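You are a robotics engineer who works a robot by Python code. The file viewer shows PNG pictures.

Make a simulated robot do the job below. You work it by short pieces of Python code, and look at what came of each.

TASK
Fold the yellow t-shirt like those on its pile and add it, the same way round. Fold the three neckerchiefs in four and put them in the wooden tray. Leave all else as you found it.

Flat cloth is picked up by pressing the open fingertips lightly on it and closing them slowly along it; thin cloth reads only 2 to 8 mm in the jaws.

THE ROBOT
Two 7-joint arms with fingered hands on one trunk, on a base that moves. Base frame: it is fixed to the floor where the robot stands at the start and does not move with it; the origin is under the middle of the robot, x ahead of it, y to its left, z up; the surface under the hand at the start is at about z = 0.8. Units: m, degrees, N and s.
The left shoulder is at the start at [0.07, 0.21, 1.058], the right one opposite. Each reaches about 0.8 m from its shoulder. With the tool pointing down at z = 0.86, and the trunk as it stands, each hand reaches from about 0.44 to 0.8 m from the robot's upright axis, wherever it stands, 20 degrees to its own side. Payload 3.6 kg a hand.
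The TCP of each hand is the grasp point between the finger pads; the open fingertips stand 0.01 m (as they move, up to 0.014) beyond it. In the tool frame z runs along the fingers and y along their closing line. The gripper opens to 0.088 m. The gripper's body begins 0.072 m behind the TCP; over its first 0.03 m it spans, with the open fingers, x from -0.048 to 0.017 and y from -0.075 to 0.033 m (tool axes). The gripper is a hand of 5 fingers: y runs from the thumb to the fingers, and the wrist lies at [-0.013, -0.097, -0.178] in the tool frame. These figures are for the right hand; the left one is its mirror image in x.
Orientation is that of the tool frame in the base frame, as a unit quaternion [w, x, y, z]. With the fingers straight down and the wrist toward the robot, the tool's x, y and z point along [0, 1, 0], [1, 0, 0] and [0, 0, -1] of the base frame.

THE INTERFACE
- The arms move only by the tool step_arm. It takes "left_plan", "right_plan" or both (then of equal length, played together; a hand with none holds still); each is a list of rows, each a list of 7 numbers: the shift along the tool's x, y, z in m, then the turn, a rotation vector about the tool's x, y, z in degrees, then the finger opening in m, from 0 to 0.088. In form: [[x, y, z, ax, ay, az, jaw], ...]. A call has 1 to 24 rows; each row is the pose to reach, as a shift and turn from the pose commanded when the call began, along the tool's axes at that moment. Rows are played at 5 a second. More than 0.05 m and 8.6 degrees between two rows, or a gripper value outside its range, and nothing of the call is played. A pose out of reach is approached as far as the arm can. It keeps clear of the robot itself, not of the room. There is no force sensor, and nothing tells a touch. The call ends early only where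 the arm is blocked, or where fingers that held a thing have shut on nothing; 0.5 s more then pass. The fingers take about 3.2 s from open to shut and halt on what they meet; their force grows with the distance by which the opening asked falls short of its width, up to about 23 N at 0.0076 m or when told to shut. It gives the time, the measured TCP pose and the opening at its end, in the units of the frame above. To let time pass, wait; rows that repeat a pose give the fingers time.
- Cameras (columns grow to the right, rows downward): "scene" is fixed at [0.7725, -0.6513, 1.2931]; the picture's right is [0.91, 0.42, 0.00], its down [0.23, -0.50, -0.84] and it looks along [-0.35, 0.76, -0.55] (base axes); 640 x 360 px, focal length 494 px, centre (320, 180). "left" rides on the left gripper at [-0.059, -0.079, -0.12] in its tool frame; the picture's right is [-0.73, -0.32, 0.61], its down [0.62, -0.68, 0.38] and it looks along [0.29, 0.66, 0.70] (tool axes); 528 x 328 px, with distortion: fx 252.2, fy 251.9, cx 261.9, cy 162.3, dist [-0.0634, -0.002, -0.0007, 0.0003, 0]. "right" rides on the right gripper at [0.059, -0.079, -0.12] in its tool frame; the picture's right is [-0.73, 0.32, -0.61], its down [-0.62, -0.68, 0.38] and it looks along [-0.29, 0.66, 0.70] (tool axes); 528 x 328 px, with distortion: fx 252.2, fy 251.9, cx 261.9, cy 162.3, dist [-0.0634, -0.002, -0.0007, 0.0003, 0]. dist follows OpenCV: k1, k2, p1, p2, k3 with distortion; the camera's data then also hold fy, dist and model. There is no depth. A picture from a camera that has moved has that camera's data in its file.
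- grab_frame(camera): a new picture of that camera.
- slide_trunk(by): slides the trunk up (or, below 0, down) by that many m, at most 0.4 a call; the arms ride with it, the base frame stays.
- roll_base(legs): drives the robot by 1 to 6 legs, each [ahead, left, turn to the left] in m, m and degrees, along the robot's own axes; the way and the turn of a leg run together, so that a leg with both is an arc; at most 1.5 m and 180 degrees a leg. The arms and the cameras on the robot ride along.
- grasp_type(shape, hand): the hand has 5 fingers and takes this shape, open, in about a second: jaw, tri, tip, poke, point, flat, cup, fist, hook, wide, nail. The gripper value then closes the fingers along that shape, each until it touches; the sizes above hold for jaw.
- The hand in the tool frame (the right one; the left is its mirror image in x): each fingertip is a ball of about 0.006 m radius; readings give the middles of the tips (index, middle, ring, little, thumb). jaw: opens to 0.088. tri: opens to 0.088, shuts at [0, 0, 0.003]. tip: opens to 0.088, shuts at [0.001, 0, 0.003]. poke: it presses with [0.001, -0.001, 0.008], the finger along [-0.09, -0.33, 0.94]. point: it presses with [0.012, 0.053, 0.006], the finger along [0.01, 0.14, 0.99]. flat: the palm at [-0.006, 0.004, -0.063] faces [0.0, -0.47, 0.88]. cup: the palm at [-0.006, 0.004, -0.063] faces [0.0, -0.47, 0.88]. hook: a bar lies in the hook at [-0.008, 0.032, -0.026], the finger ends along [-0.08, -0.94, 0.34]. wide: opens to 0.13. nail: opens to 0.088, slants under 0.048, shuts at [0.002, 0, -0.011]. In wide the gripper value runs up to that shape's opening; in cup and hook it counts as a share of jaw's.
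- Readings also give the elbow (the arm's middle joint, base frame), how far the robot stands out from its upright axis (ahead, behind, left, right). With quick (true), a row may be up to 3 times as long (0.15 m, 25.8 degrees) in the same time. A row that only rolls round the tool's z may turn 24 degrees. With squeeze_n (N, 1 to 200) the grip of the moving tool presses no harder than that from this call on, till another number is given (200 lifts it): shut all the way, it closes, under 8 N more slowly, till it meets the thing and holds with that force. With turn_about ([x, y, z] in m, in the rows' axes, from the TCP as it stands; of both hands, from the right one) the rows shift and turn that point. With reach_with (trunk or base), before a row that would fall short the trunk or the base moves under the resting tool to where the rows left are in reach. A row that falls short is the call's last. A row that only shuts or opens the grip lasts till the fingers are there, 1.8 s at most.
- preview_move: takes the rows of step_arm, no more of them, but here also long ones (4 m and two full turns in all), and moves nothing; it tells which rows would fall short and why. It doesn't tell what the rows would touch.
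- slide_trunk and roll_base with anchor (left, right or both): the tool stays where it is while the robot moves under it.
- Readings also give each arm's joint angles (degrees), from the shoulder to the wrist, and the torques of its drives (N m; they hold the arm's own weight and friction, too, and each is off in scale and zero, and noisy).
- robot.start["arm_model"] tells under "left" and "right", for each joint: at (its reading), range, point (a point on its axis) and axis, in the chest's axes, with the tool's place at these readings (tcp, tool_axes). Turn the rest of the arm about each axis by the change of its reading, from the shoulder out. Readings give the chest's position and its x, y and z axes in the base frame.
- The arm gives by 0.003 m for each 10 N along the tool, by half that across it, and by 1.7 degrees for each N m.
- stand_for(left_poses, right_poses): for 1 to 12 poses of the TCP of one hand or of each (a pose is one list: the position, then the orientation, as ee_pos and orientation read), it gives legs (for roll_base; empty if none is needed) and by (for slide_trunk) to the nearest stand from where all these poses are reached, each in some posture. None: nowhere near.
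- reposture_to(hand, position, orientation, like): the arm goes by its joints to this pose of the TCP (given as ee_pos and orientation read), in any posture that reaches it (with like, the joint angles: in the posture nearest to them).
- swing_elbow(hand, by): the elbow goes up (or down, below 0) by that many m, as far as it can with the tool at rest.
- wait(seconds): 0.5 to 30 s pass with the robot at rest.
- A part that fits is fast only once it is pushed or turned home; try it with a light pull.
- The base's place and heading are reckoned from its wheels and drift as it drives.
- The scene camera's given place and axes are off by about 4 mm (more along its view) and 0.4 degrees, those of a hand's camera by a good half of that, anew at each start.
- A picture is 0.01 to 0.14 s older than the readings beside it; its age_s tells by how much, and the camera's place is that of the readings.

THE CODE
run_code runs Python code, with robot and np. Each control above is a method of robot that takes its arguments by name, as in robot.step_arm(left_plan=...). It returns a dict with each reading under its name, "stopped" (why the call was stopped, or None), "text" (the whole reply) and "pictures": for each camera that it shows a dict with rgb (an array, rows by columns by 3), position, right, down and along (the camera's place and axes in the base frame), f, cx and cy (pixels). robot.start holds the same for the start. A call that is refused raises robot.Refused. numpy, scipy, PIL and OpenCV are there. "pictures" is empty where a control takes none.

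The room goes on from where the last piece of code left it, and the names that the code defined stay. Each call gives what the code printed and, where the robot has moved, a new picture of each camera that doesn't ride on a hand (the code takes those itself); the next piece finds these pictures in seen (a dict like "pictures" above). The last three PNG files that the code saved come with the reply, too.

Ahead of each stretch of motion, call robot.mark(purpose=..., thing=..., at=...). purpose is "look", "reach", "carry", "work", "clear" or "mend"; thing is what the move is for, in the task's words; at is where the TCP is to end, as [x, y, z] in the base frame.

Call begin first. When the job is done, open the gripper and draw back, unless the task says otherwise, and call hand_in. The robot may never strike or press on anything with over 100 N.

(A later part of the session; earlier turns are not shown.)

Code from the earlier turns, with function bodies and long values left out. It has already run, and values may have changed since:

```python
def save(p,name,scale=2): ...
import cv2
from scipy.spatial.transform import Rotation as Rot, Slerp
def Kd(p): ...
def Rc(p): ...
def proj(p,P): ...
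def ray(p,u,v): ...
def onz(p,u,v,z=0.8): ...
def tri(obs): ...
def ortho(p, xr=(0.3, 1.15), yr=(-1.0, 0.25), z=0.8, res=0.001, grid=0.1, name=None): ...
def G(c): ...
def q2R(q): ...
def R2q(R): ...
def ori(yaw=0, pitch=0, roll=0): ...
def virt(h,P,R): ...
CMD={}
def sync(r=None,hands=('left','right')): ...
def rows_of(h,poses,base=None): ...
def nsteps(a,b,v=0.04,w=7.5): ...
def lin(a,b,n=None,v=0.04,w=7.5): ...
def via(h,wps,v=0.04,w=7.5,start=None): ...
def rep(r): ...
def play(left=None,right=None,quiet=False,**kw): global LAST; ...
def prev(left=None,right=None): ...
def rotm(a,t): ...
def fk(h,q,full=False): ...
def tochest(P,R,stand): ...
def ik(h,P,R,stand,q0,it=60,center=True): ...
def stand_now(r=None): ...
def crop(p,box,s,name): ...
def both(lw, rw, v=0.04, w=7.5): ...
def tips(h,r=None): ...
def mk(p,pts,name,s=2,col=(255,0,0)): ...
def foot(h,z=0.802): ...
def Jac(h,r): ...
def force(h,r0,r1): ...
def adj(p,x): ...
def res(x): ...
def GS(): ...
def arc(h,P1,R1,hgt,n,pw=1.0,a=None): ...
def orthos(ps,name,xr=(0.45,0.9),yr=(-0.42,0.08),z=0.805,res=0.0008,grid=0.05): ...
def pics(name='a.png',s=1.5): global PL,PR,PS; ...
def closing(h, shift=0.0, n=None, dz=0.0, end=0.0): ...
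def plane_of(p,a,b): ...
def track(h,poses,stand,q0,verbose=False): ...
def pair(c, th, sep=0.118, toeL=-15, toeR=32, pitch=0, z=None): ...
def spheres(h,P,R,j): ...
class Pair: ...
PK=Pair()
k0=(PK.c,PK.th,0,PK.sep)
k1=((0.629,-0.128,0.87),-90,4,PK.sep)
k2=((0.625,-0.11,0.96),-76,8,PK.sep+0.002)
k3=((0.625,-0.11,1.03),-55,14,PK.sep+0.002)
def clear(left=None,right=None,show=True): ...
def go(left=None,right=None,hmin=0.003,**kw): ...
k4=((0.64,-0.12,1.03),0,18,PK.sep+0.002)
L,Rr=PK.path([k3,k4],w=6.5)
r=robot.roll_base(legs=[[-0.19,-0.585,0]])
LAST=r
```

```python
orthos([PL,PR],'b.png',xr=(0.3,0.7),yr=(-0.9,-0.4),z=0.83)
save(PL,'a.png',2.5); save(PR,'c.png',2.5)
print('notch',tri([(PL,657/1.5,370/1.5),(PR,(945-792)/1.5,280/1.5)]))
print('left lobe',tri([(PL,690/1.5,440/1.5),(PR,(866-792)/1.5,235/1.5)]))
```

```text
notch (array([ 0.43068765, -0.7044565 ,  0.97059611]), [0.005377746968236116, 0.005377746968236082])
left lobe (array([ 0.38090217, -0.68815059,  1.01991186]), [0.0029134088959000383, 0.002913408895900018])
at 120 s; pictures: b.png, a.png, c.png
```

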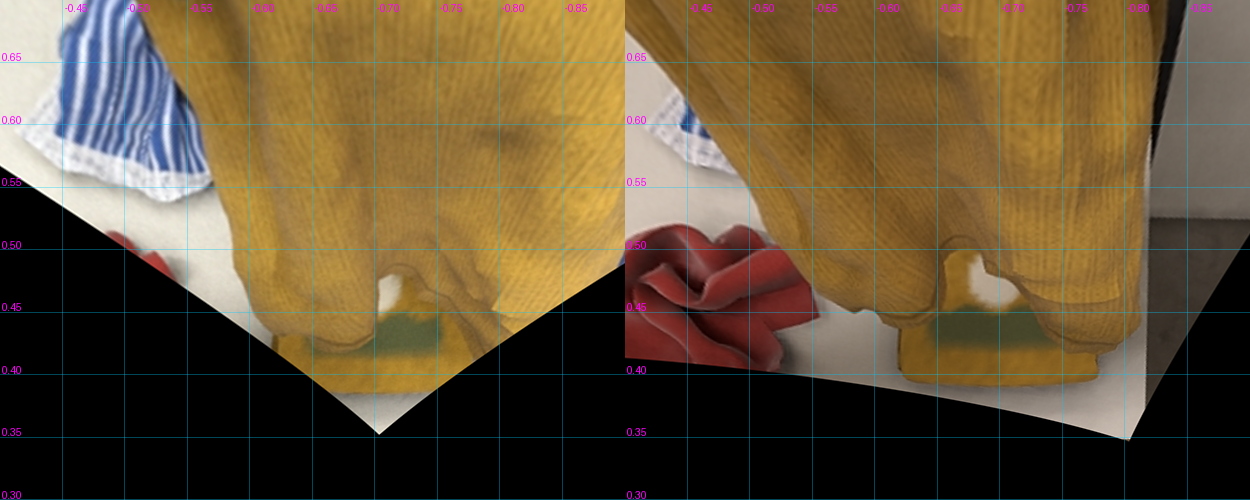

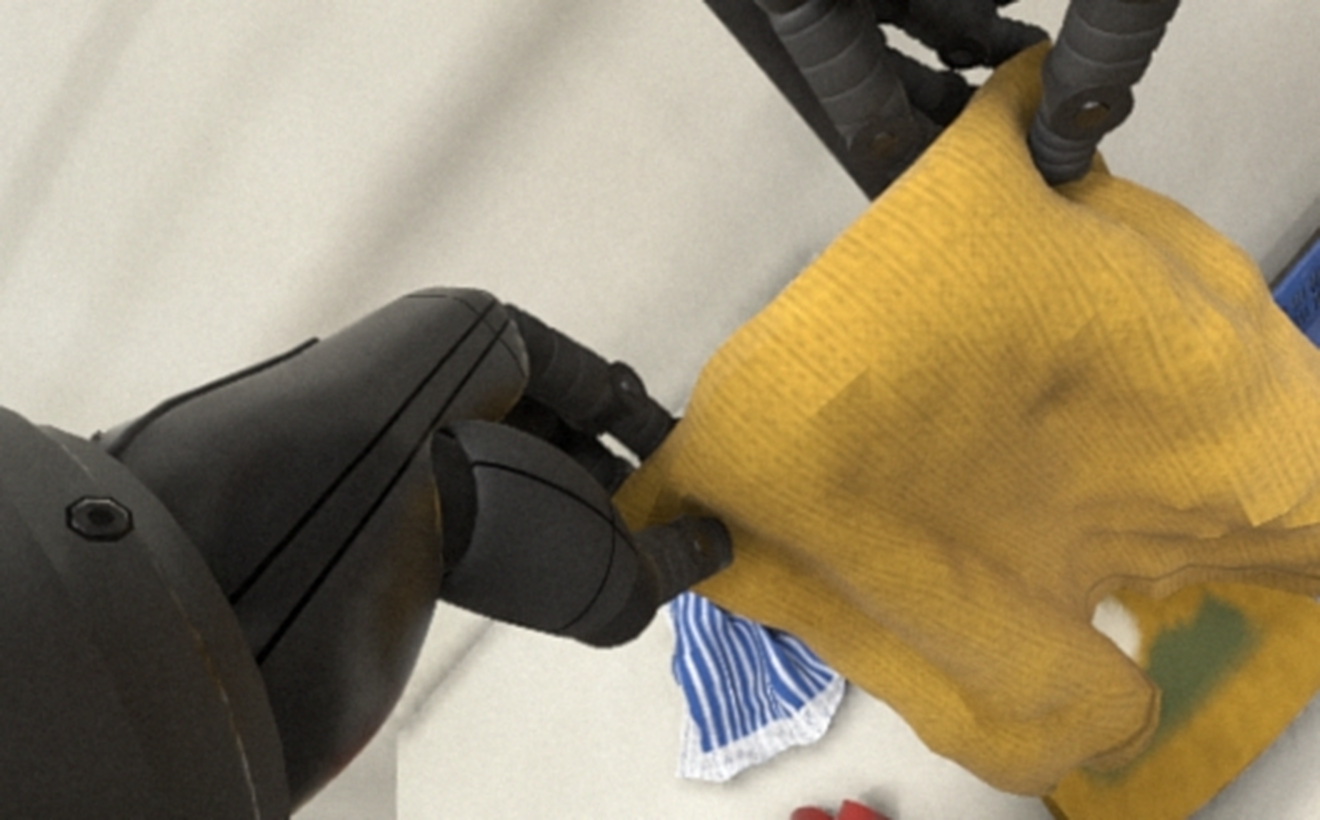

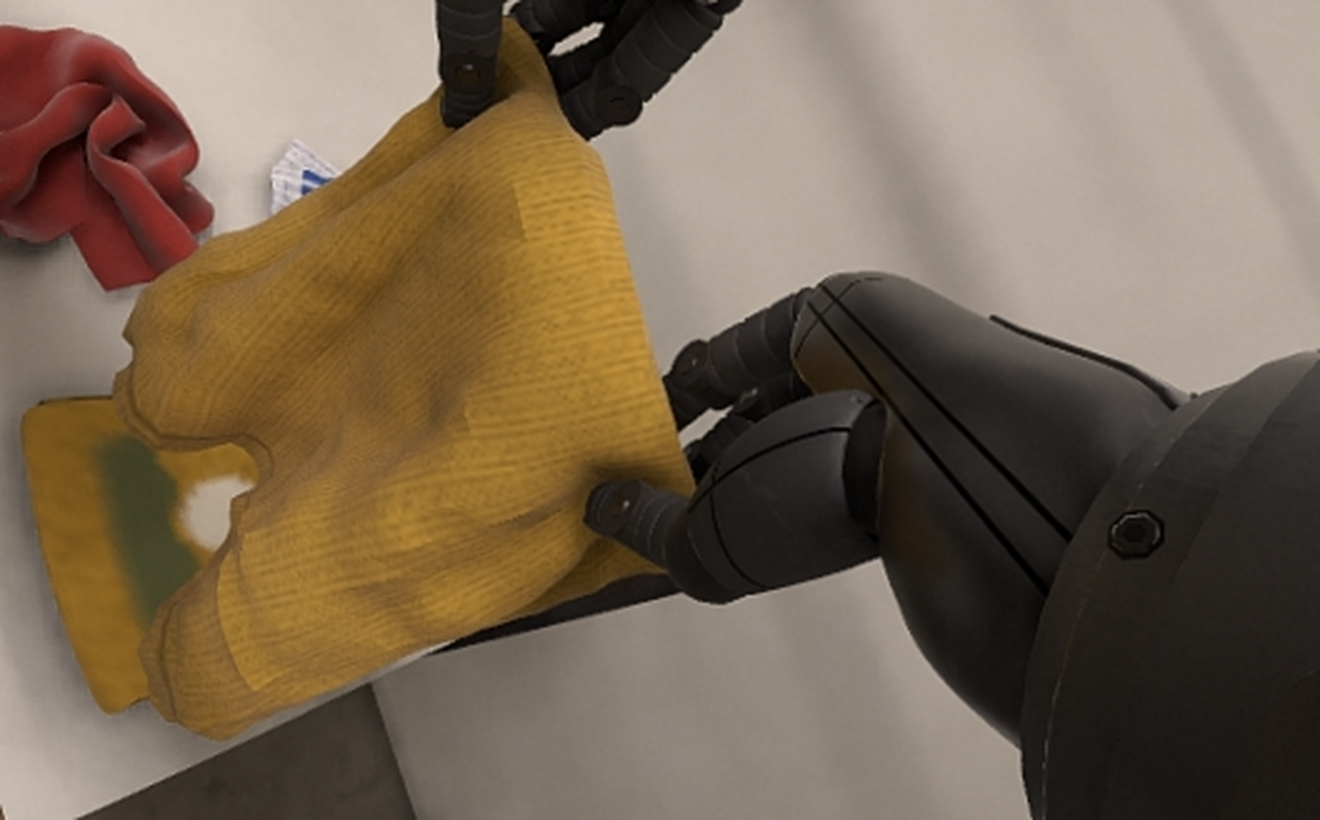

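```python
PK=Pair(); print(PK.c,PK.th,PK.sep)
k0=(PK.c,PK.th,0,PK.sep); k1=((0.56,-0.704,1.08),0,14,PK.sep); k2=((0.615,-0.702,1.015),0,24,PK.sep)
L,Rr=PK.path([k0,k1,k2],v=0.022)
r=go(L,Rr)
pics('a.png'); save(PL,'a.png',2.5); save(PR,'c.png',2.5)
```

```text
[ 0.44235 -0.71375  1.12975] -0.510313286554279 0.12350489868827061
clear: hands 0.020 (row 6) poles 0.104 (row 9) wall 0.334
left [ 0.6148 -0.64    1.0142] err [-0.2  0.2 -0.8] ang 0.1 jaw 0.0038 elbow [0.29, -0.372, 1.197] q [100.3, 29.4, -113.3, 97.5, 15.1, -56.1, 93.8]
right [ 0.6157 -0.7627  1.0149] err [ 0.7  1.1 -0.1] ang 0.4 jaw 0.0038 elbow [0.284, -1.04, 1.221] q [105.6, 27.7, -118.9, 93.9, 20.0, -37.8, 73.6]
t 122.9 stopped None base [-0.0613, -0.7083, -0.3] chest [-0.0566, -0.7072, 1.1582]
at 123 s; pictures: scene, a.png, c.png
```

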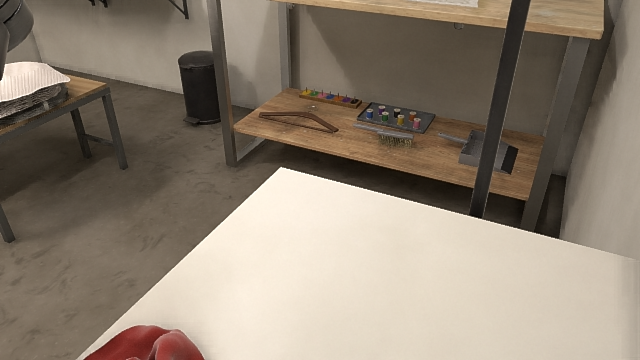

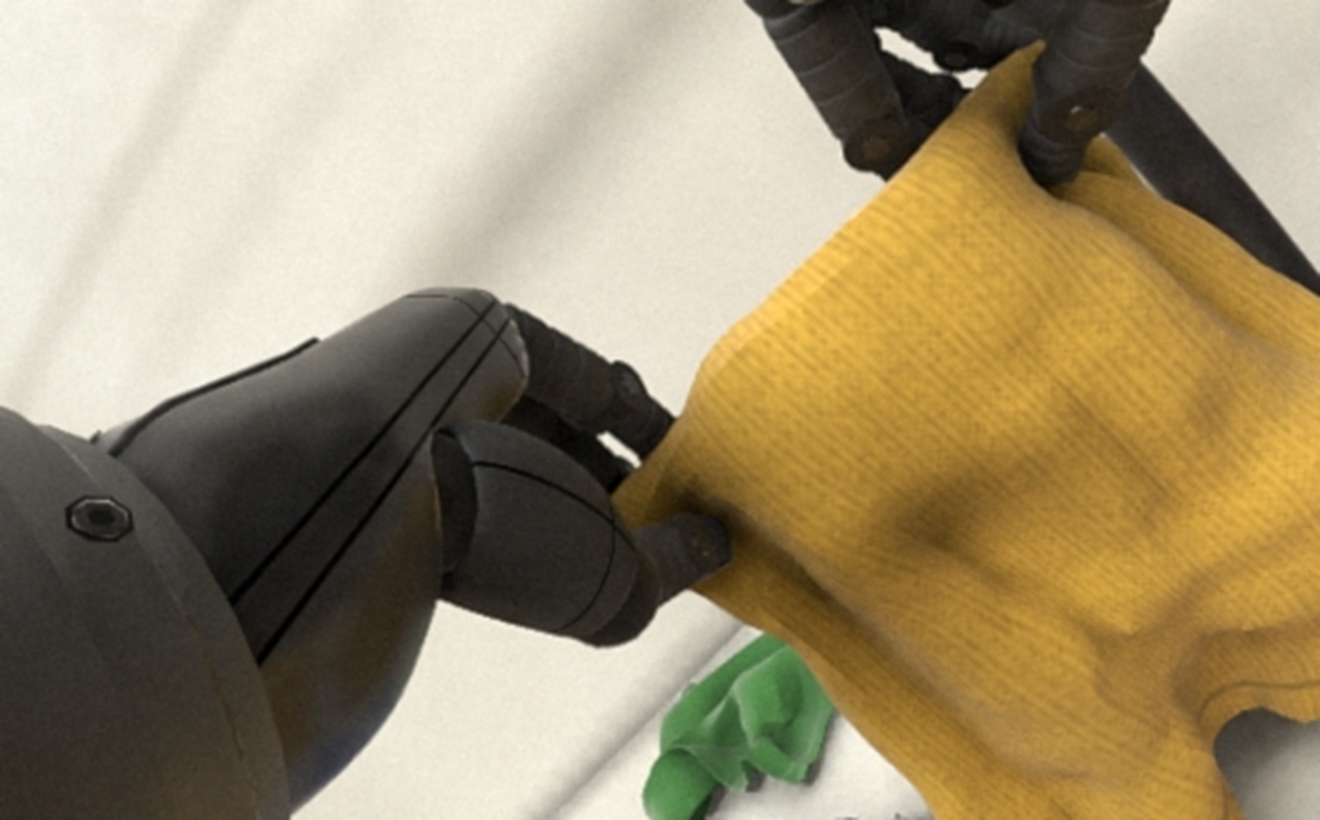

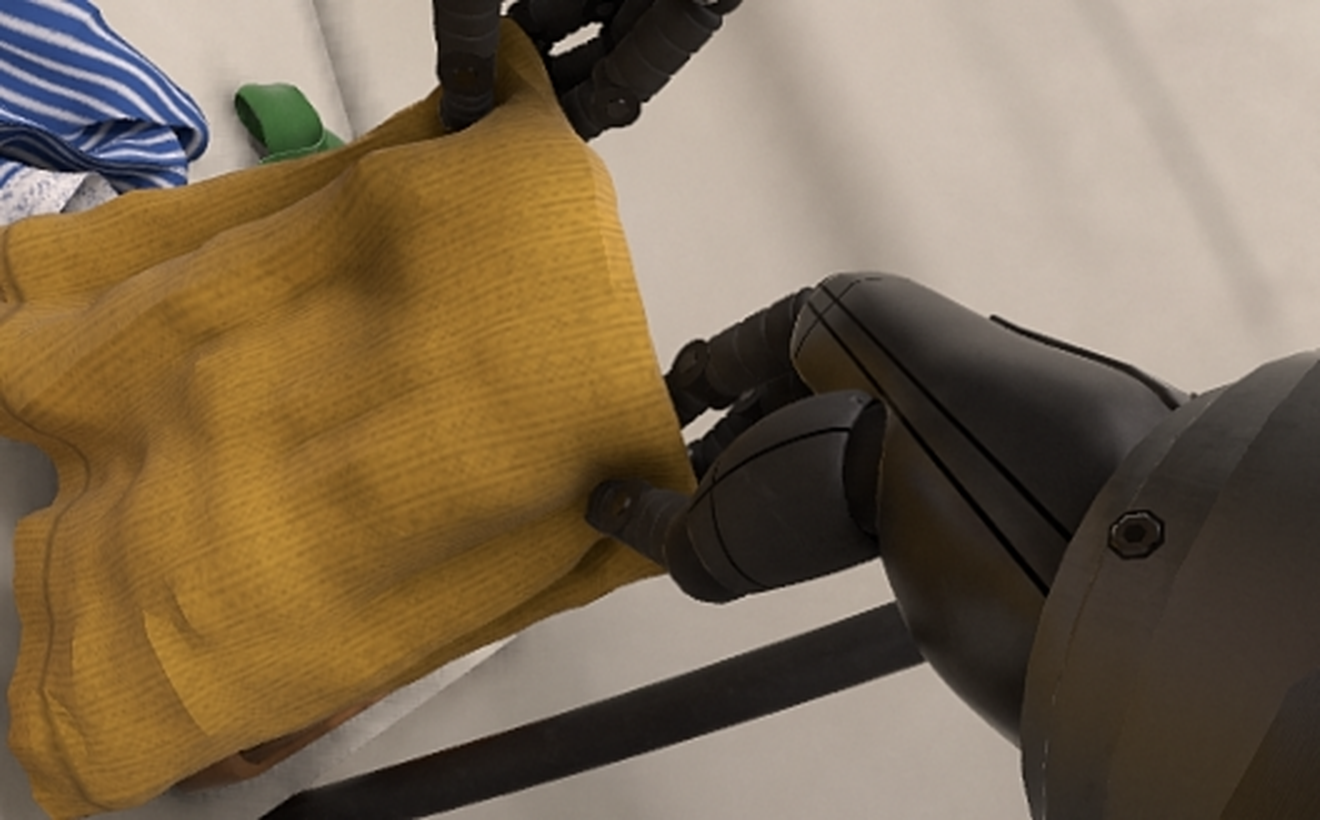

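```python
print('notch',tri([(PL,1215/2.5,745/2.5),(PR,57/2.5,490/2.5)]))
print('stitch notch',tri([(PL,1203/2.5,722/2.5),(PR,88/2.5,480/2.5)]))
for uv in ((60,818),(10,740),(10,690),(17,520),(0,430),(0,230)):
    print(uv,[onz(PR,uv[0]/2.5,uv[1]/2.5,z).round(3) for z in (0.83,0.85,0.87)])
```

```text
notch (array([ 0.62959622, -0.68526308,  0.82410914]), [6.209140291633754e-05, 6.20914029162602e-05])
stitch notch (array([ 0.62579923, -0.68818255,  0.84294239]), [0.000993664663673209, 0.0009936646636732448])
(60, 818) [array([ 0.599, -0.785,  0.83 ]), array([ 0.587, -0.783,  0.85 ]), array([ 0.575, -0.78 ,  0.87 ])]
(10, 740) [array([ 0.592, -0.759,  0.83 ]), array([ 0.581, -0.759,  0.85 ]), array([ 0.569, -0.758,  0.87 ])]
(10, 690) [array([ 0.596, -0.746,  0.83 ]), array([ 0.584, -0.747,  0.85 ]), array([ 0.573, -0.747,  0.87 ])]
(17, 520) [array([ 0.611, -0.696,  0.83 ]), array([ 0.597, -0.701,  0.85 ]), array([ 0.584, -0.706,  0.87 ])]
(0, 430) [array([ 0.612, -0.666,  0.83 ]), array([ 0.598, -0.674,  0.85 ]), array([ 0.585, -0.682,  0.87 ])]
(0, 230) [array([ 0.624, -0.588,  0.83 ]), array([ 0.61 , -0.603,  0.85 ]), array([ 0.596, -0.618,  0.87 ])]
at 123 s; pictures: none, as the robot has not moved
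```

```python
k3=((0.585,-0.702,1.002),0,24,PK.sep); k4=((0.54,-0.702,0.985),0,24,PK.sep); k5=((0.49,-0.702,0.95),0,24,PK.sep)
k6=((0.445,-0.702,0.90),0,22,PK.sep); k7=((0.415,-0.702,0.856),0,18,PK.sep)
L,Rr=PK.path([k2,k3,k4,k5,k6,k7],v=0.016); prev(L,Rr)
L,Rr=PK.path([k2,k3,k4,k5],v=0.016)
r=go(L,Rr)
pics('a.png'); save(PL,'a.png',2.5); save(PR,'c.png',2.5)
```

```text
every row is in reach
left fingertips at the last pose, as now bent (base frame): [[0.425, -0.651, 0.857], [0.427, -0.631, 0.858], [0.423, -0.618, 0.86], [0.42, -0.605, 0.871], [0.411, -0.642, 0.852]]
right fingertips at the last pose, as now bent (base frame): [[0.421, -0.746, 0.853], [0.428, -0.764, 0.86], [0.43, -0.78, 0.865], [0.431, -0.787, 0.879], [0.41, -0.757, 0.852]]
clear: hands 0.020 (row 3) poles 0.112 (row 0) wall 0.344
left [ 0.4906 -0.6396  0.9504] err [0.6 0.6 0.4] ang 0.1 jaw 0.0038 elbow [0.279, -0.346, 1.161] q [93.8, 34.7, -117.8, 122.7, 1.7, -77.9, 102.7]
right [ 0.491  -0.7619  0.9507] err [1.  1.9 0.7] ang 0.2 jaw 0.0038 elbow [0.271, -1.075, 1.184] q [99.1, 35.0, -120.8, 121.1, 3.6, -60.4, 83.2]
t 127.9 stopped None base [-0.0613, -0.7083, -0.3] chest [-0.0571, -0.7072, 1.1564]
at 128 s; pictures: scene, a.png, c.png
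```

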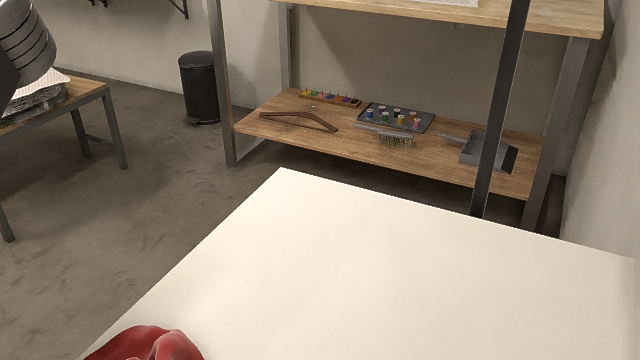

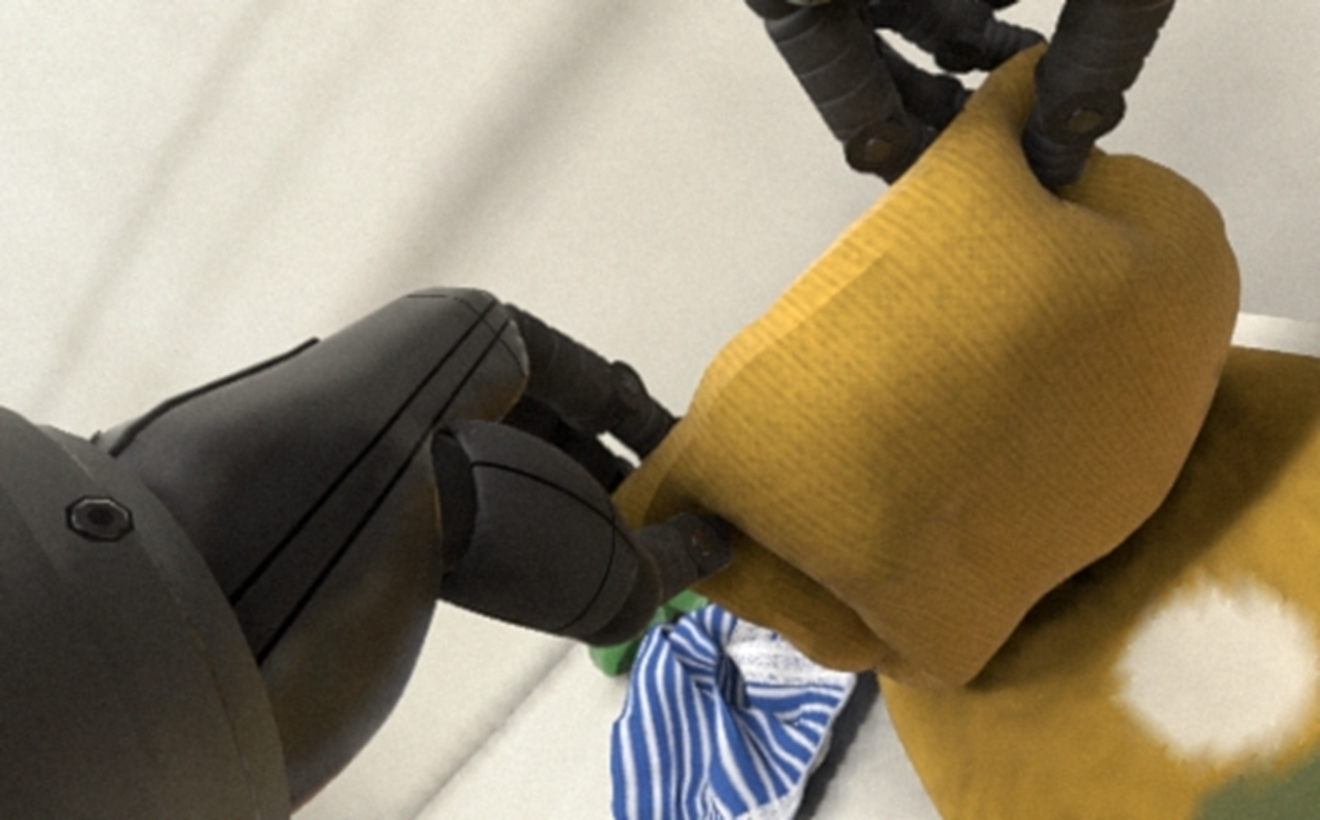

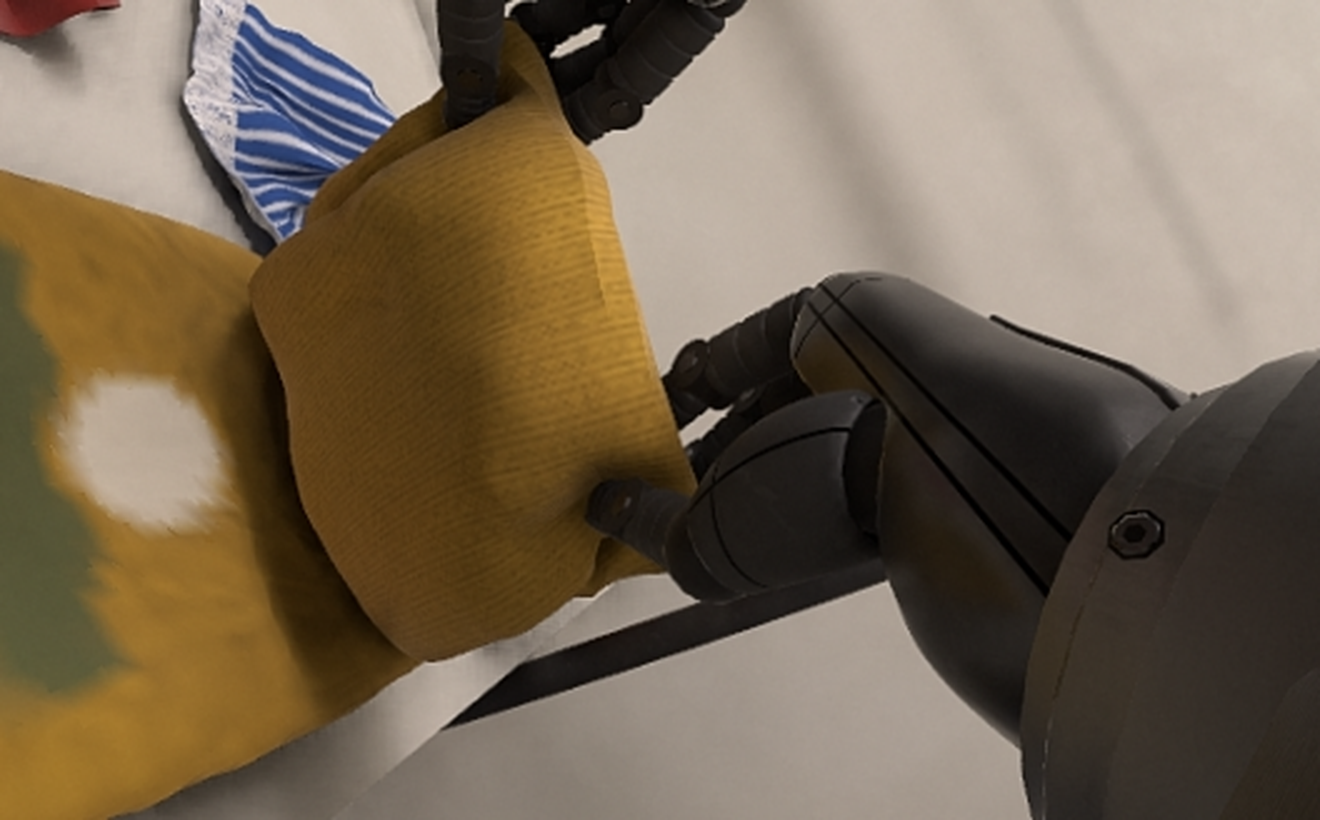

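```python
L,Rr=PK.path([k5,k6,k7],v=0.016)
r=go(L,Rr)
pics('a.png'); save(PL,'a.png',2.5); save(PR,'c.png',2.5)
```

```text
clear: hands 0.020 (row 1) poles 0.225 (row 0) wall 0.468
left [ 0.4148 -0.6398  0.8561] err [-0.2  0.4  0.1] ang 0.1 jaw 0.0038 elbow [0.214, -0.323, 1.006] q [53.0, 40.1, -93.2, 126.0, -16.2, -81.1, 83.9]
right [ 0.4162 -0.7618  0.8563] err [1.2 2.  0.3] ang 0.1 jaw 0.0035 elbow [0.267, -1.077, 1.112] q [83.1, 35.3, -122.3, 125.2, -7.3, -68.6, 85.2]
t 133.8 stopped None base [-0.0613, -0.7083, -0.3] chest [-0.0579, -0.7072, 1.1592]
at 134 s; pictures: scene, a.png, c.png
```

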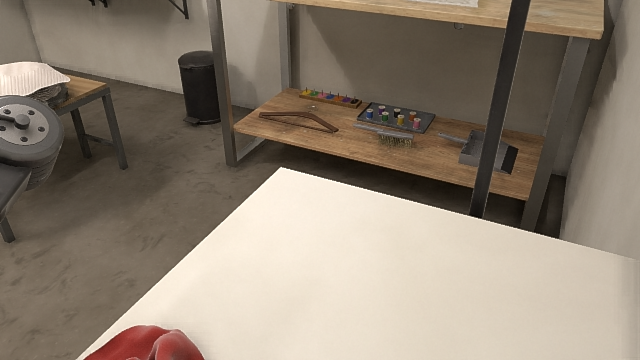

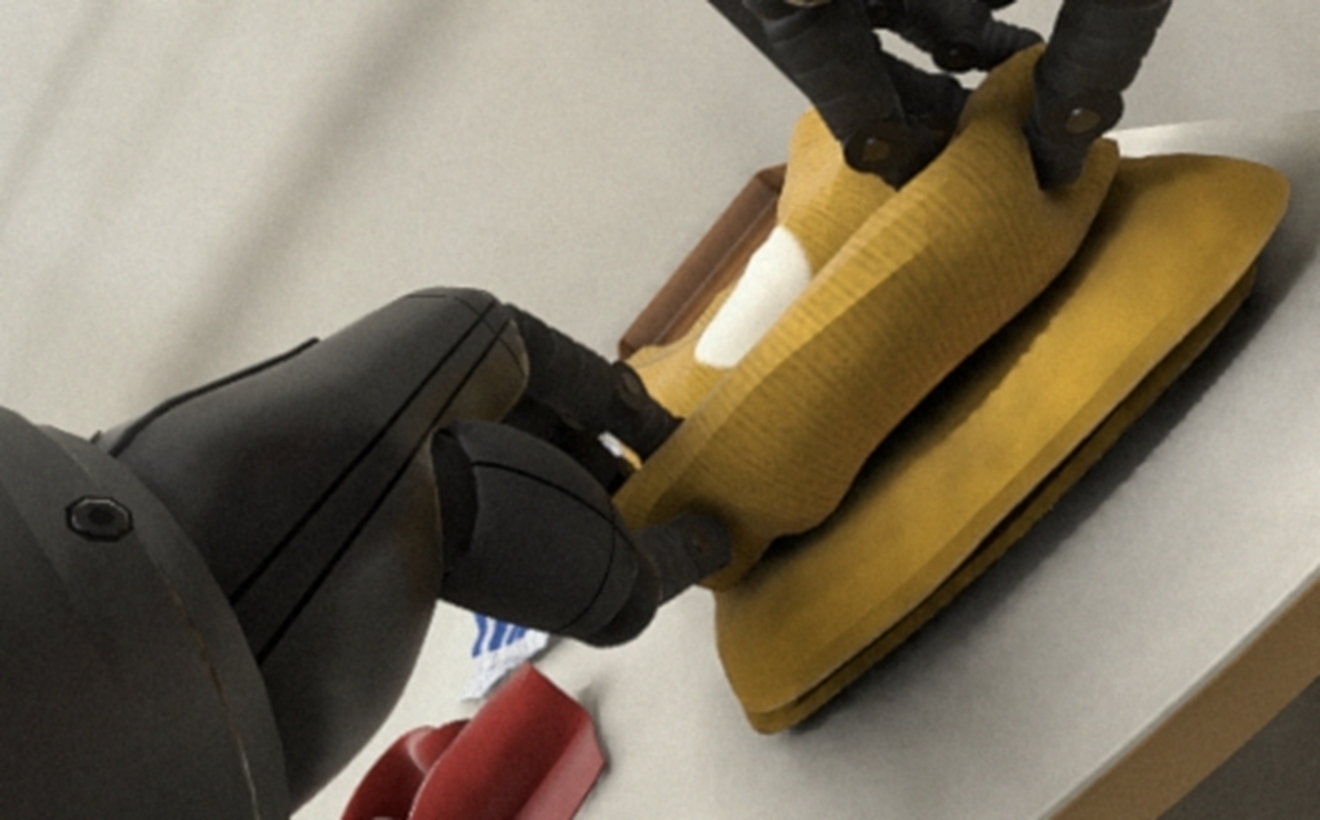

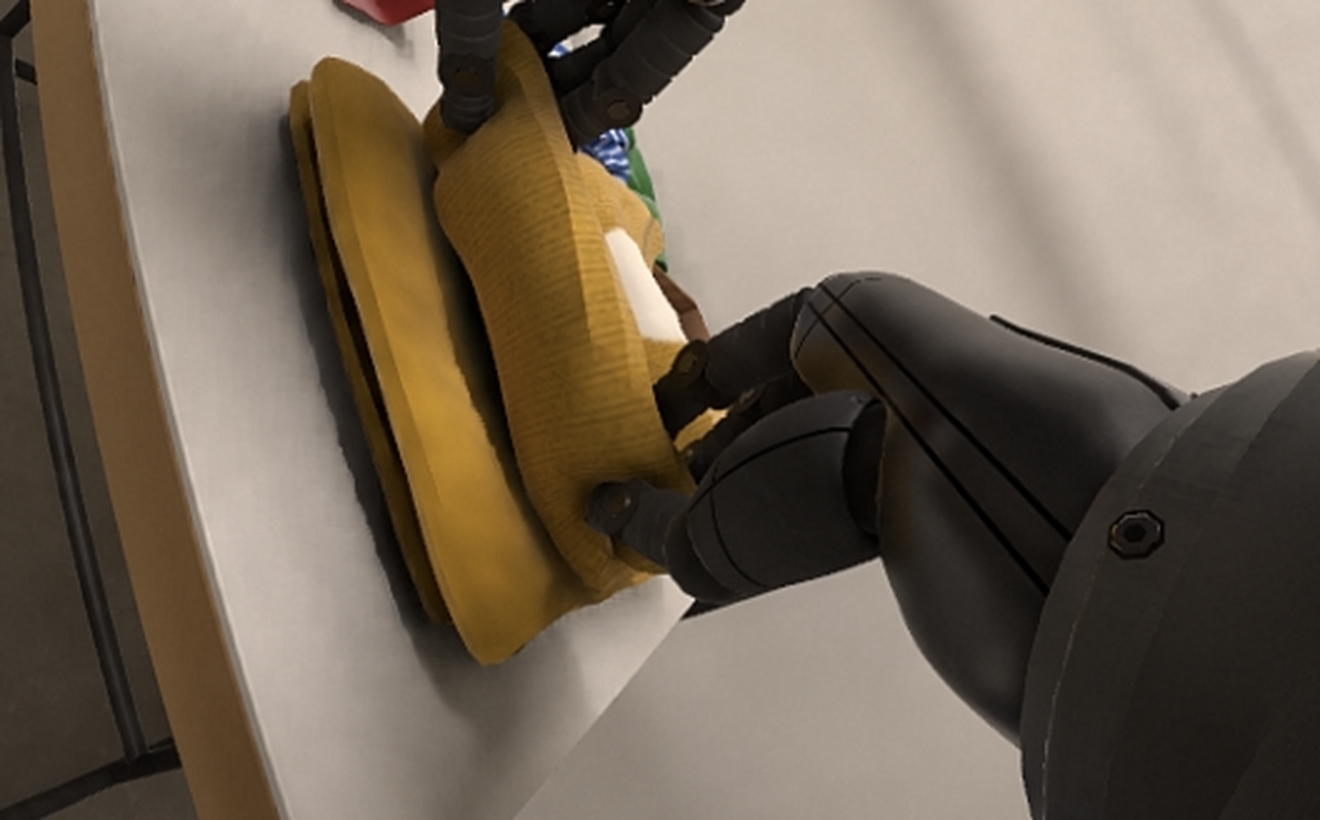

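```python
print('disc L end',tri([(PL,700/2.5,358/2.5),(PR,617/2.5,230/2.5)]))
print('disc R end',tri([(PL,785/2.5,228/2.5),(PR,680/2.5,340/2.5)]))
print('pile near-left',tri([(PL,760/2.5,708/2.5),(PR,322/2.5,62/2.5)]))
print('pile near-right',tri([(PL,1288/2.5,185/2.5),(PR,487/2.5,664/2.5)]))
print('apex L',tri([(PL,612/2.5,500/2.5),(PR,512/2.5,18/2.5)]))
print('apex R',tri([(PL,1040/2.5,45/2.5),(PR,695/2.5,490/2.5)]))
```

```text
disc L end (array([ 0.46419157, -0.67217436,  0.86804572]), [0.0018884892095471714, 0.001888489209547072])
disc R end (array([ 0.45743665, -0.71578766,  0.87528634]), [0.0018290232561528122, 0.0018290232561527337])
pile near-left (array([ 0.38833413, -0.62806567,  0.82880902]), [0.003699516645918227, 0.0036995166459181826])
pile near-right (array([ 0.38914218, -0.7769754 ,  0.82083266]), [0.0030147265829379593, 0.0030147265829380495])
apex L (array([ 0.39655222, -0.64277696,  0.87893971]), [1.9820527100226066e-05, 1.9820527100248655e-05])
apex R (array([ 0.39186817, -0.75750039,  0.8776004 ]), [0.0026265085136116624, 0.00262650851361153])
at 134 s; pictures: none, as the robot has not moved
```

```python
k8=((0.428,-0.703,0.853),0,16,PK.sep)
L,Rr=PK.path([k7,k8],v=0.006)
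r=go(L,Rr,quiet=True)
robot.mark(purpose='clear',thing='folded yellow t-shirt',at=[0.41,-0.63,0.93])
def op(a,j): return (a[0],a[1],j)
a1=PK.at((0.420,-0.703,0.857),0,12); a2=PK.at((0.405,-0.703,0.89),0,2,sep=0.13); a3=PK.at((0.405,-0.703,0.935),0,-10,sep=0.15)
L,Rr=both([op(a1[0],0.034),op(a2[0],0.045)+(0.012,),op(a3[0],0.045)+(0.02,)],[op(a1[1],0.034),op(a2[1],0.045),op(a3[1],0.045)])
r=go(L,Rr)
pics('a.png'); save(PL,'a.png',2.5); save(PR,'c.png',2.5); orthos([PL,PR],'b.png',xr=(0.33,0.7),yr=(-0.87,-0.53),z=0.855,res=0.0006)
```

```text
clear: hands 0.020 (row 0) poles 0.271 (row 2) wall 0.517
clear: hands 0.020 (row 0) poles 0.263 (row 11) wall 0.507
left [ 0.4053 -0.6266  0.9347] err [ 0.3  1.4 -0.3] ang 0.2 jaw 0.0437 elbow [0.259, -0.315, 1.167] q [93.7, 42.1, -104.0, 128.6, 44.9, -73.9, 84.8]
right [ 0.4063 -0.7768  0.9348] err [ 1.3  1.2 -0.2] ang 0.1 jaw 0.0444 elbow [0.251, -1.094, 1.226] q [108.8, 39.1, -120.1, 124.8, 52.5, -48.6, 65.2]
t 138.9 stopped None base [-0.0613, -0.7083, -0.3] chest [-0.0575, -0.7071, 1.1575]
at 139 s; pictures: scene, a.png, c.png, b.png
```

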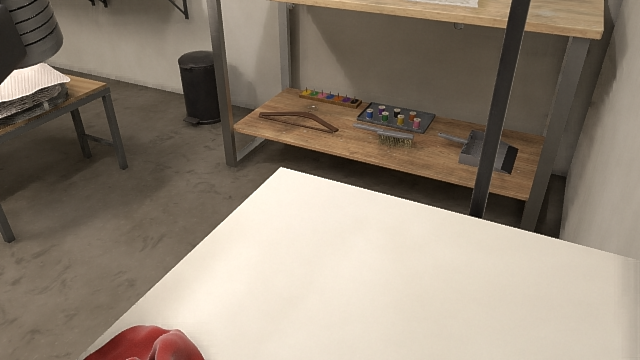

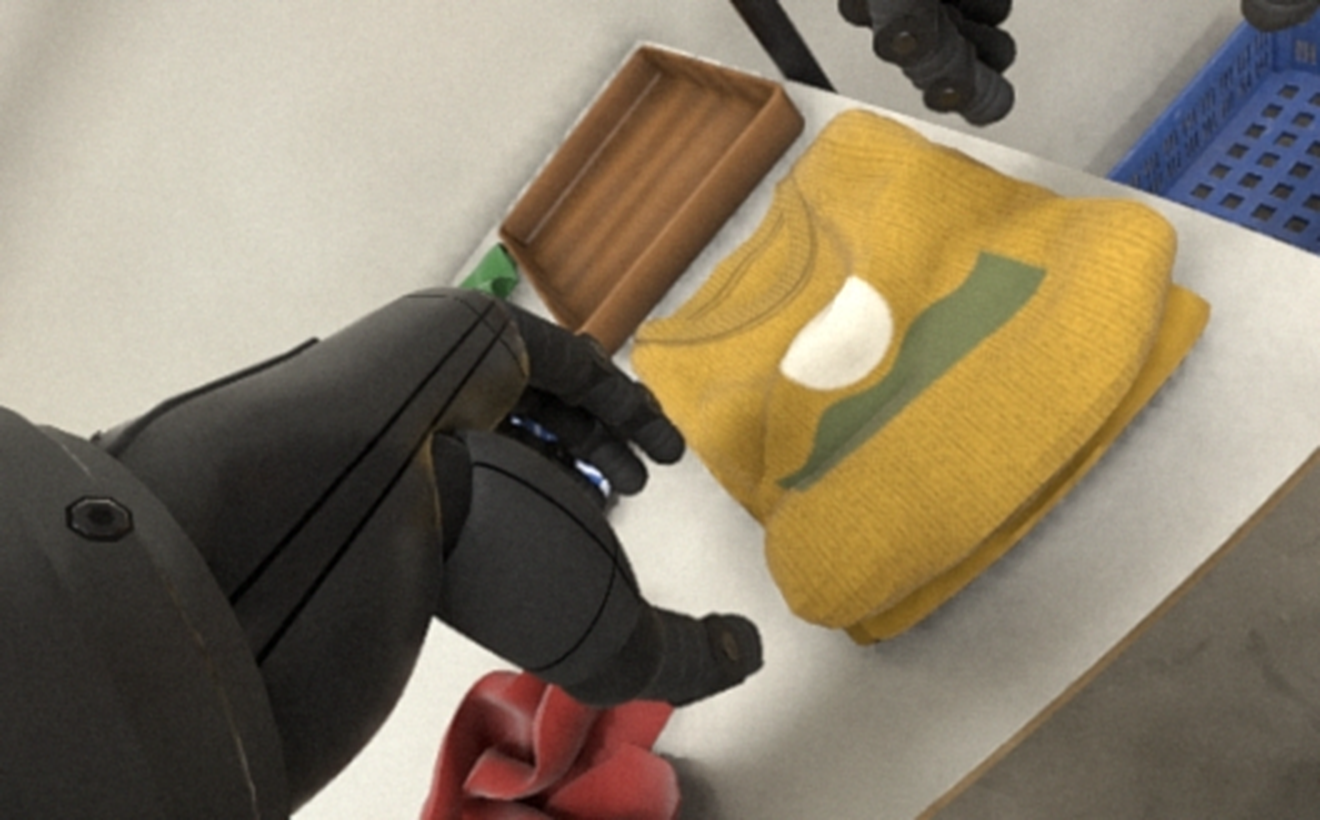

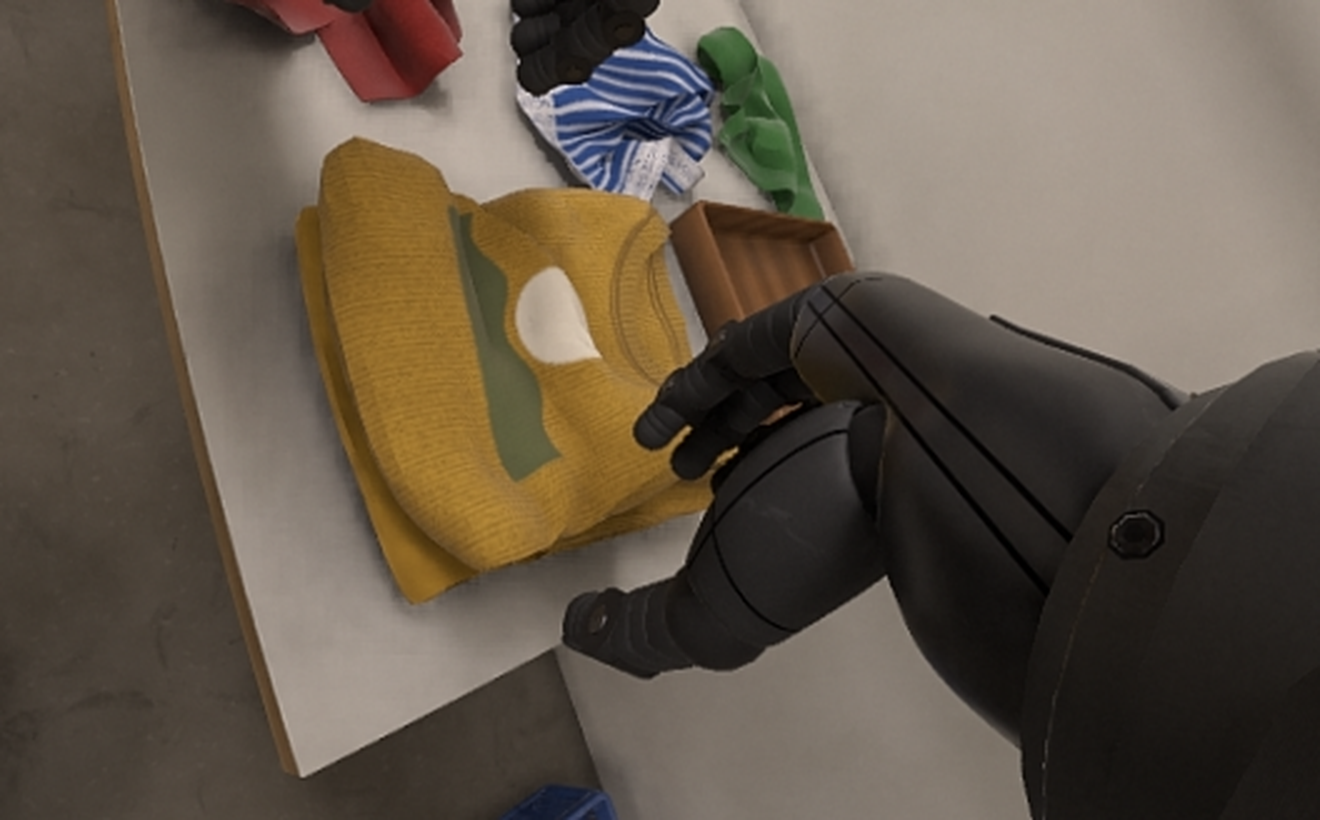

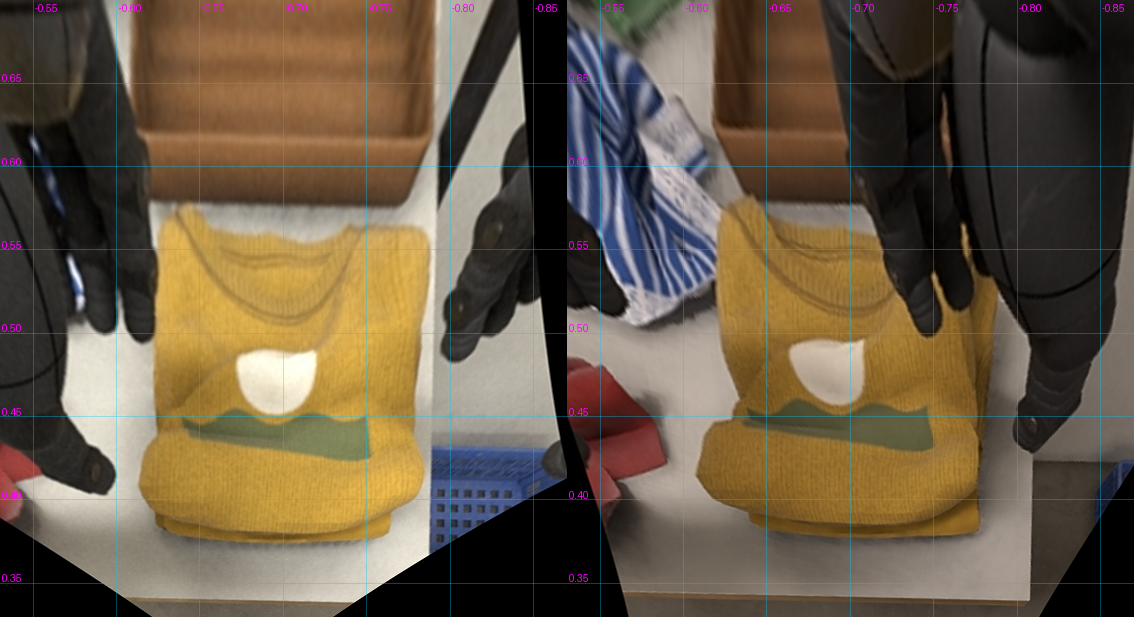

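```python
for nm,a,b in [('band right near',(1045,270),(516,479)),('band right far',(981,252),(562,456)),('band left',(779,486),(470,214)),('disc right',(852,276),(600,357)),('disc left',(780,368),(555,267)),('collar L tip',(640,326),(668,232))]:
    print(nm,tri([(PL,a[0]/2.5-.5,a[1]/2.5-.5),(PR,b[0]/2.5-.5,b[1]/2.5-.5)]))
def stereo(pa,pb,xr,yr,zs,res=0.002,win=7):
    sc=[]
    for z in zs:
        A=np.array(ortho(pa,xr=xr,yr=yr,z=z,res=res/2,grid=0)).astype(np.float32); B=np.array(ortho(pb,xr=xr,yr=yr,z=z,res=res/2,grid=0)).astype(np.float32)
        A=np.log(A+8).mean(2);B=np.log(B+8).mean(2); k=(2*win+1,2*win+1); bl=lambda X:cv2.blur(X,k)
        ma,mb=bl(A),bl(B); sc.append((bl(A*B)-ma*mb)/np.sqrt((bl(A*A)-ma*ma+1e-5)*(bl(B*B)-mb*mb+1e-5)))
    sc=np.array([cv2.GaussianBlur(s,(0,0),3) for s in sc]); return np.array(zs)[sc.argmax(0)],sc.max(0)
H,Q=stereo(PL,PR,(0.37,0.61),(-0.8,-0.6),np.arange(0.8,0.90,0.002),win=10)
print((H[5::20,10::20]*1000).round().astype(int)); print(Q[5::20,10::20].round(1))
```

```text
band right near (array([ 0.42449745, -0.74967021,  0.86347399]), [0.0023766641606164348, 0.002376664160616277])
band right far (array([ 0.44702796, -0.74643755,  0.86354085]), [0.002260505735684557, 0.0022605057356846208])
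band left (array([ 0.45056436, -0.63915393,  0.85543077]), [0.002677986245836866, 0.0026779862458369327])
disc right (array([ 0.47252527, -0.714336  ,  0.87597836]), [0.00170336276147761, 0.001703362761477533])
disc left (array([ 0.47175458, -0.67240031,  0.87210998]), [0.0007594640412467825, 0.0007594640412469881])
collar L tip (array([ 0.57590699, -0.64300949,  0.85727226]), [0.0006316528792187675, 0.0006316528792186903])
[[888 820 860 838 838 834 836 898 898 898]
 [888 890 850 852 850 850 848 860 894 830]
 [890 866 864 868 866 864 862 800 872 842]
 [888 866 860 880 894 878 876 806 802 898]
 [880 822 804 892 892 892 890 806 824 832]
 [828 838 820 818 898 896 824 826 840 838]
 [830 852 864 812 842 868 848 850 818 838]
 [850 856 812 864 886 874 874 874 840 836]
 [852 846 842 872 866 872 890 860 846 834]
 [856 868 800 872 898 876 856 858 878 834]
 [856 880 844 844 898 822 888 890 852 816]
 [800 802 810 804 804 802 800 800 824 814]]
[[0.6 0.6 0.9 0.9 0.9 0.3 0.5 0.6 0.5 0.3]
 [0.6 0.2 0.9 1.  1.  0.5 0.6 0.3 0.4 0.4]
 [0.6 0.2 0.7 1.  1.  0.7 0.6 0.7 0.5 0.4]
 [0.5 0.3 0.5 1.  1.  0.8 0.6 0.5 0.4 0.2]
 [0.2 0.5 0.7 0.8 0.9 0.9 0.4 0.4 0.6 0.5]
 [0.6 0.6 0.7 0.4 0.6 0.6 0.4 0.4 0.5 0.7]
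 [0.9 0.6 0.8 0.6 0.7 0.3 0.3 0.4 0.6 0.8]
 [0.6 0.6 0.5 0.9 0.7 0.7 0.7 0.5 0.5 0.8]
 [0.6 0.3 0.5 0.6 0.7 0.9 0.5 0.5 0.4 0.6]
 [0.7 0.7 0.5 0.6 0.5 0.6 0.5 0.6 0.  0.5]
 [0.7 0.3 0.7 0.5 0.6 0.5 0.4 0.5 0.6 0.9]
 [0.8 0.9 0.9 0.8 0.9 0.9 0.9 0.9 0.9 0.8]]
at 139 s; pictures: none, as the robot has not moved
```

```python
PALM=np.array([-0.006,0.004,-0.063])
def palm_pose(h,p,yaw,pitch=28):
    R=ori(yaw,pitch); pl=PALM*([-1,1,1] if h=='left' else 1); return np.array(p)-R.apply(pl),R
P,R=palm_pose('right',(0.435,-0.742,0.935),85); print(P)
for p in [(0.435,-0.742,0.93),(0.43,-0.742,0.845),(0.51,-0.742,0.845)]:
    Pp,Rp=palm_pose('right',p,85); print(ik('right',Pp,Rp,stand_now(),LAST['right_joint angles']))
robot.mark(purpose='work',thing='folded yellow t-shirt, press flat',at=[0.435,-0.71,0.79+0.06])
L,Rr=both([((0.40,-0.53,0.965),ori(-18,0),0.045)],[((0.43,-0.72,0.935),R,0.088)])
r=go(L,Rr)
r=robot.grasp_type(shape='flat',hand='right'); LAST=r; rep(r); print(r['right_fingertips'],tips('right').round(3))
pics('a.png')
```

```text
[ 0.4312928  -0.71553126  0.87749642]
(array([  85.07889561,   37.34860739, -115.50901383,   92.40071185,
         -4.86149251,   25.17351807,   76.55851493]), np.float64(4.819165505158032e-08), np.float64(1.7023141503696292e-05), np.float64(31.49098616560518))
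(array([  69.571533  ,   34.10888104, -108.42429737,   81.71019094,
         -9.41635969,   27.80837583,   70.09598021]), np.float64(3.8452055956046445e-08), np.float64(1.303694605542012e-05), np.float64(38.57570262670339))
(array([  67.36124416,   22.10919409, -101.64706292,   53.71413627,
        -13.81761094,   44.52451501,   74.21855801]), np.float64(8.660718657784608e-08), np.float64(1.4682379617108369e-05), np.float64(36.47548499081802))
clear: hands 0.073 (row 0) poles 0.239 (row 7) wall 0.491
left [ 0.4004 -0.5281  0.9643] err [ 0.4  1.9 -0.7] ang 0.3 jaw 0.0437 elbow [0.168, -0.234, 1.187] q [103.7, 64.4, -108.6, 131.6, 58.3, -59.2, 59.7]
right [ 0.4309 -0.7181  0.9352] err [0.9 1.9 0.2] ang 0.3 jaw 0.0819 elbow [0.275, -1.046, 1.243] q [112.3, 27.3, -144.2, 98.7, 44.6, 31.8, 46.0]
t 141.1 stopped None base [-0.0613, -0.7083, -0.3] chest [-0.0575, -0.7065, 1.1583]
left [ 0.4009 -0.5282  0.9644] err [ 0.9  1.8 -0.6] ang 0.2 jaw 0.0437 elbow [0.168, -0.234, 1.186] q [103.6, 64.4, -108.6, 131.5, 58.3, -59.1, 59.7]
right [ 0.4311 -0.7181  0.9352] err [1.1 1.9 0.2] ang 0.1 jaw 0.0805 elbow [0.275, -1.046, 1.243] q [112.3, 27.3, -144.2, 98.7, 44.7, 31.7, 45.9]
t 142.1 stopped None base [-0.0613, -0.7083, -0.3] chest [-0.0575, -0.7066, 1.1583]
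[[0.0091, 0.0781, -0.0179], [-0.0092, 0.085, -0.0114], [-0.027, 0.0789, -0.0173], [-0.0447, 0.0621, -0.0263], [0.0403, 0.044, -0.0379]] [[ 0.427 -0.657  0.988]
 [ 0.446 -0.649  0.985]
 [ 0.463 -0.659  0.987]
 [ 0.479 -0.68   0.987]
 [ 0.393 -0.693  0.989]]
at 142 s; pictures: scene, a.png
```

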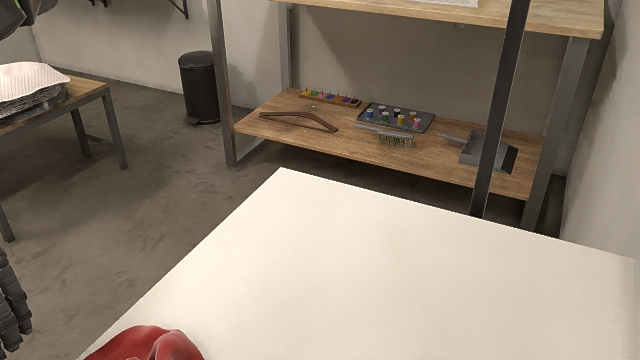

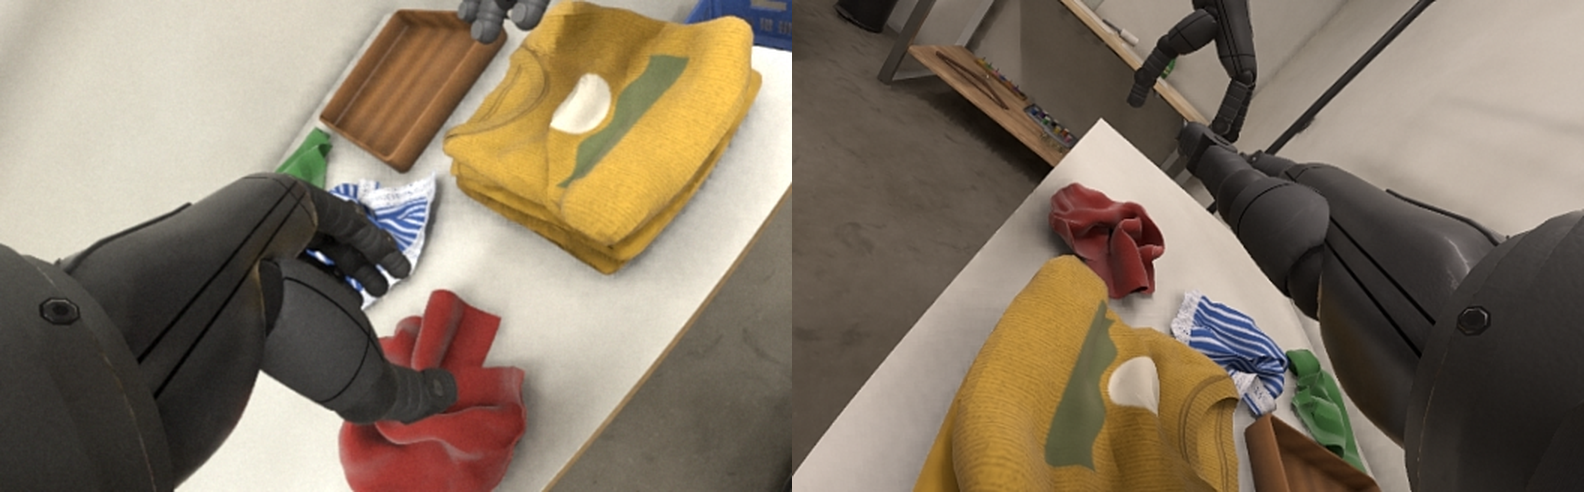

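```python
sync(hands=('right',)); R=ori(87,28)
r=go(right=via('right',[((0.444,-0.708,0.86),R,None,0.03),((0.446,-0.706,0.815),R,None,0.012),((0.446,-0.706,0.802),R,None,0.005)]))
pics('a.png')
```

```text
clear: hands 0.097 (row 0) poles 0.219 (row 6) wall 0.467
left [ 0.4008 -0.5281  0.9645] err [ 0.8  1.9 -0.5] ang 0.2 jaw 0.0437 elbow [0.168, -0.234, 1.186] q [103.7, 64.4, -108.6, 131.6, 58.3, -59.1, 59.7]
right [ 0.4461 -0.7057  0.8021] err [0.1 0.3 0.1] ang 0.2 jaw 0.0 elbow [0.29, -1.03, 1.108] q [83.7, 25.1, -129.1, 77.0, 23.6, 33.4, 50.2]
t 144.7 stopped None base [-0.0613, -0.7083, -0.3] chest [-0.0575, -0.7065, 1.1581]
at 145 s; pictures: scene, a.png
```

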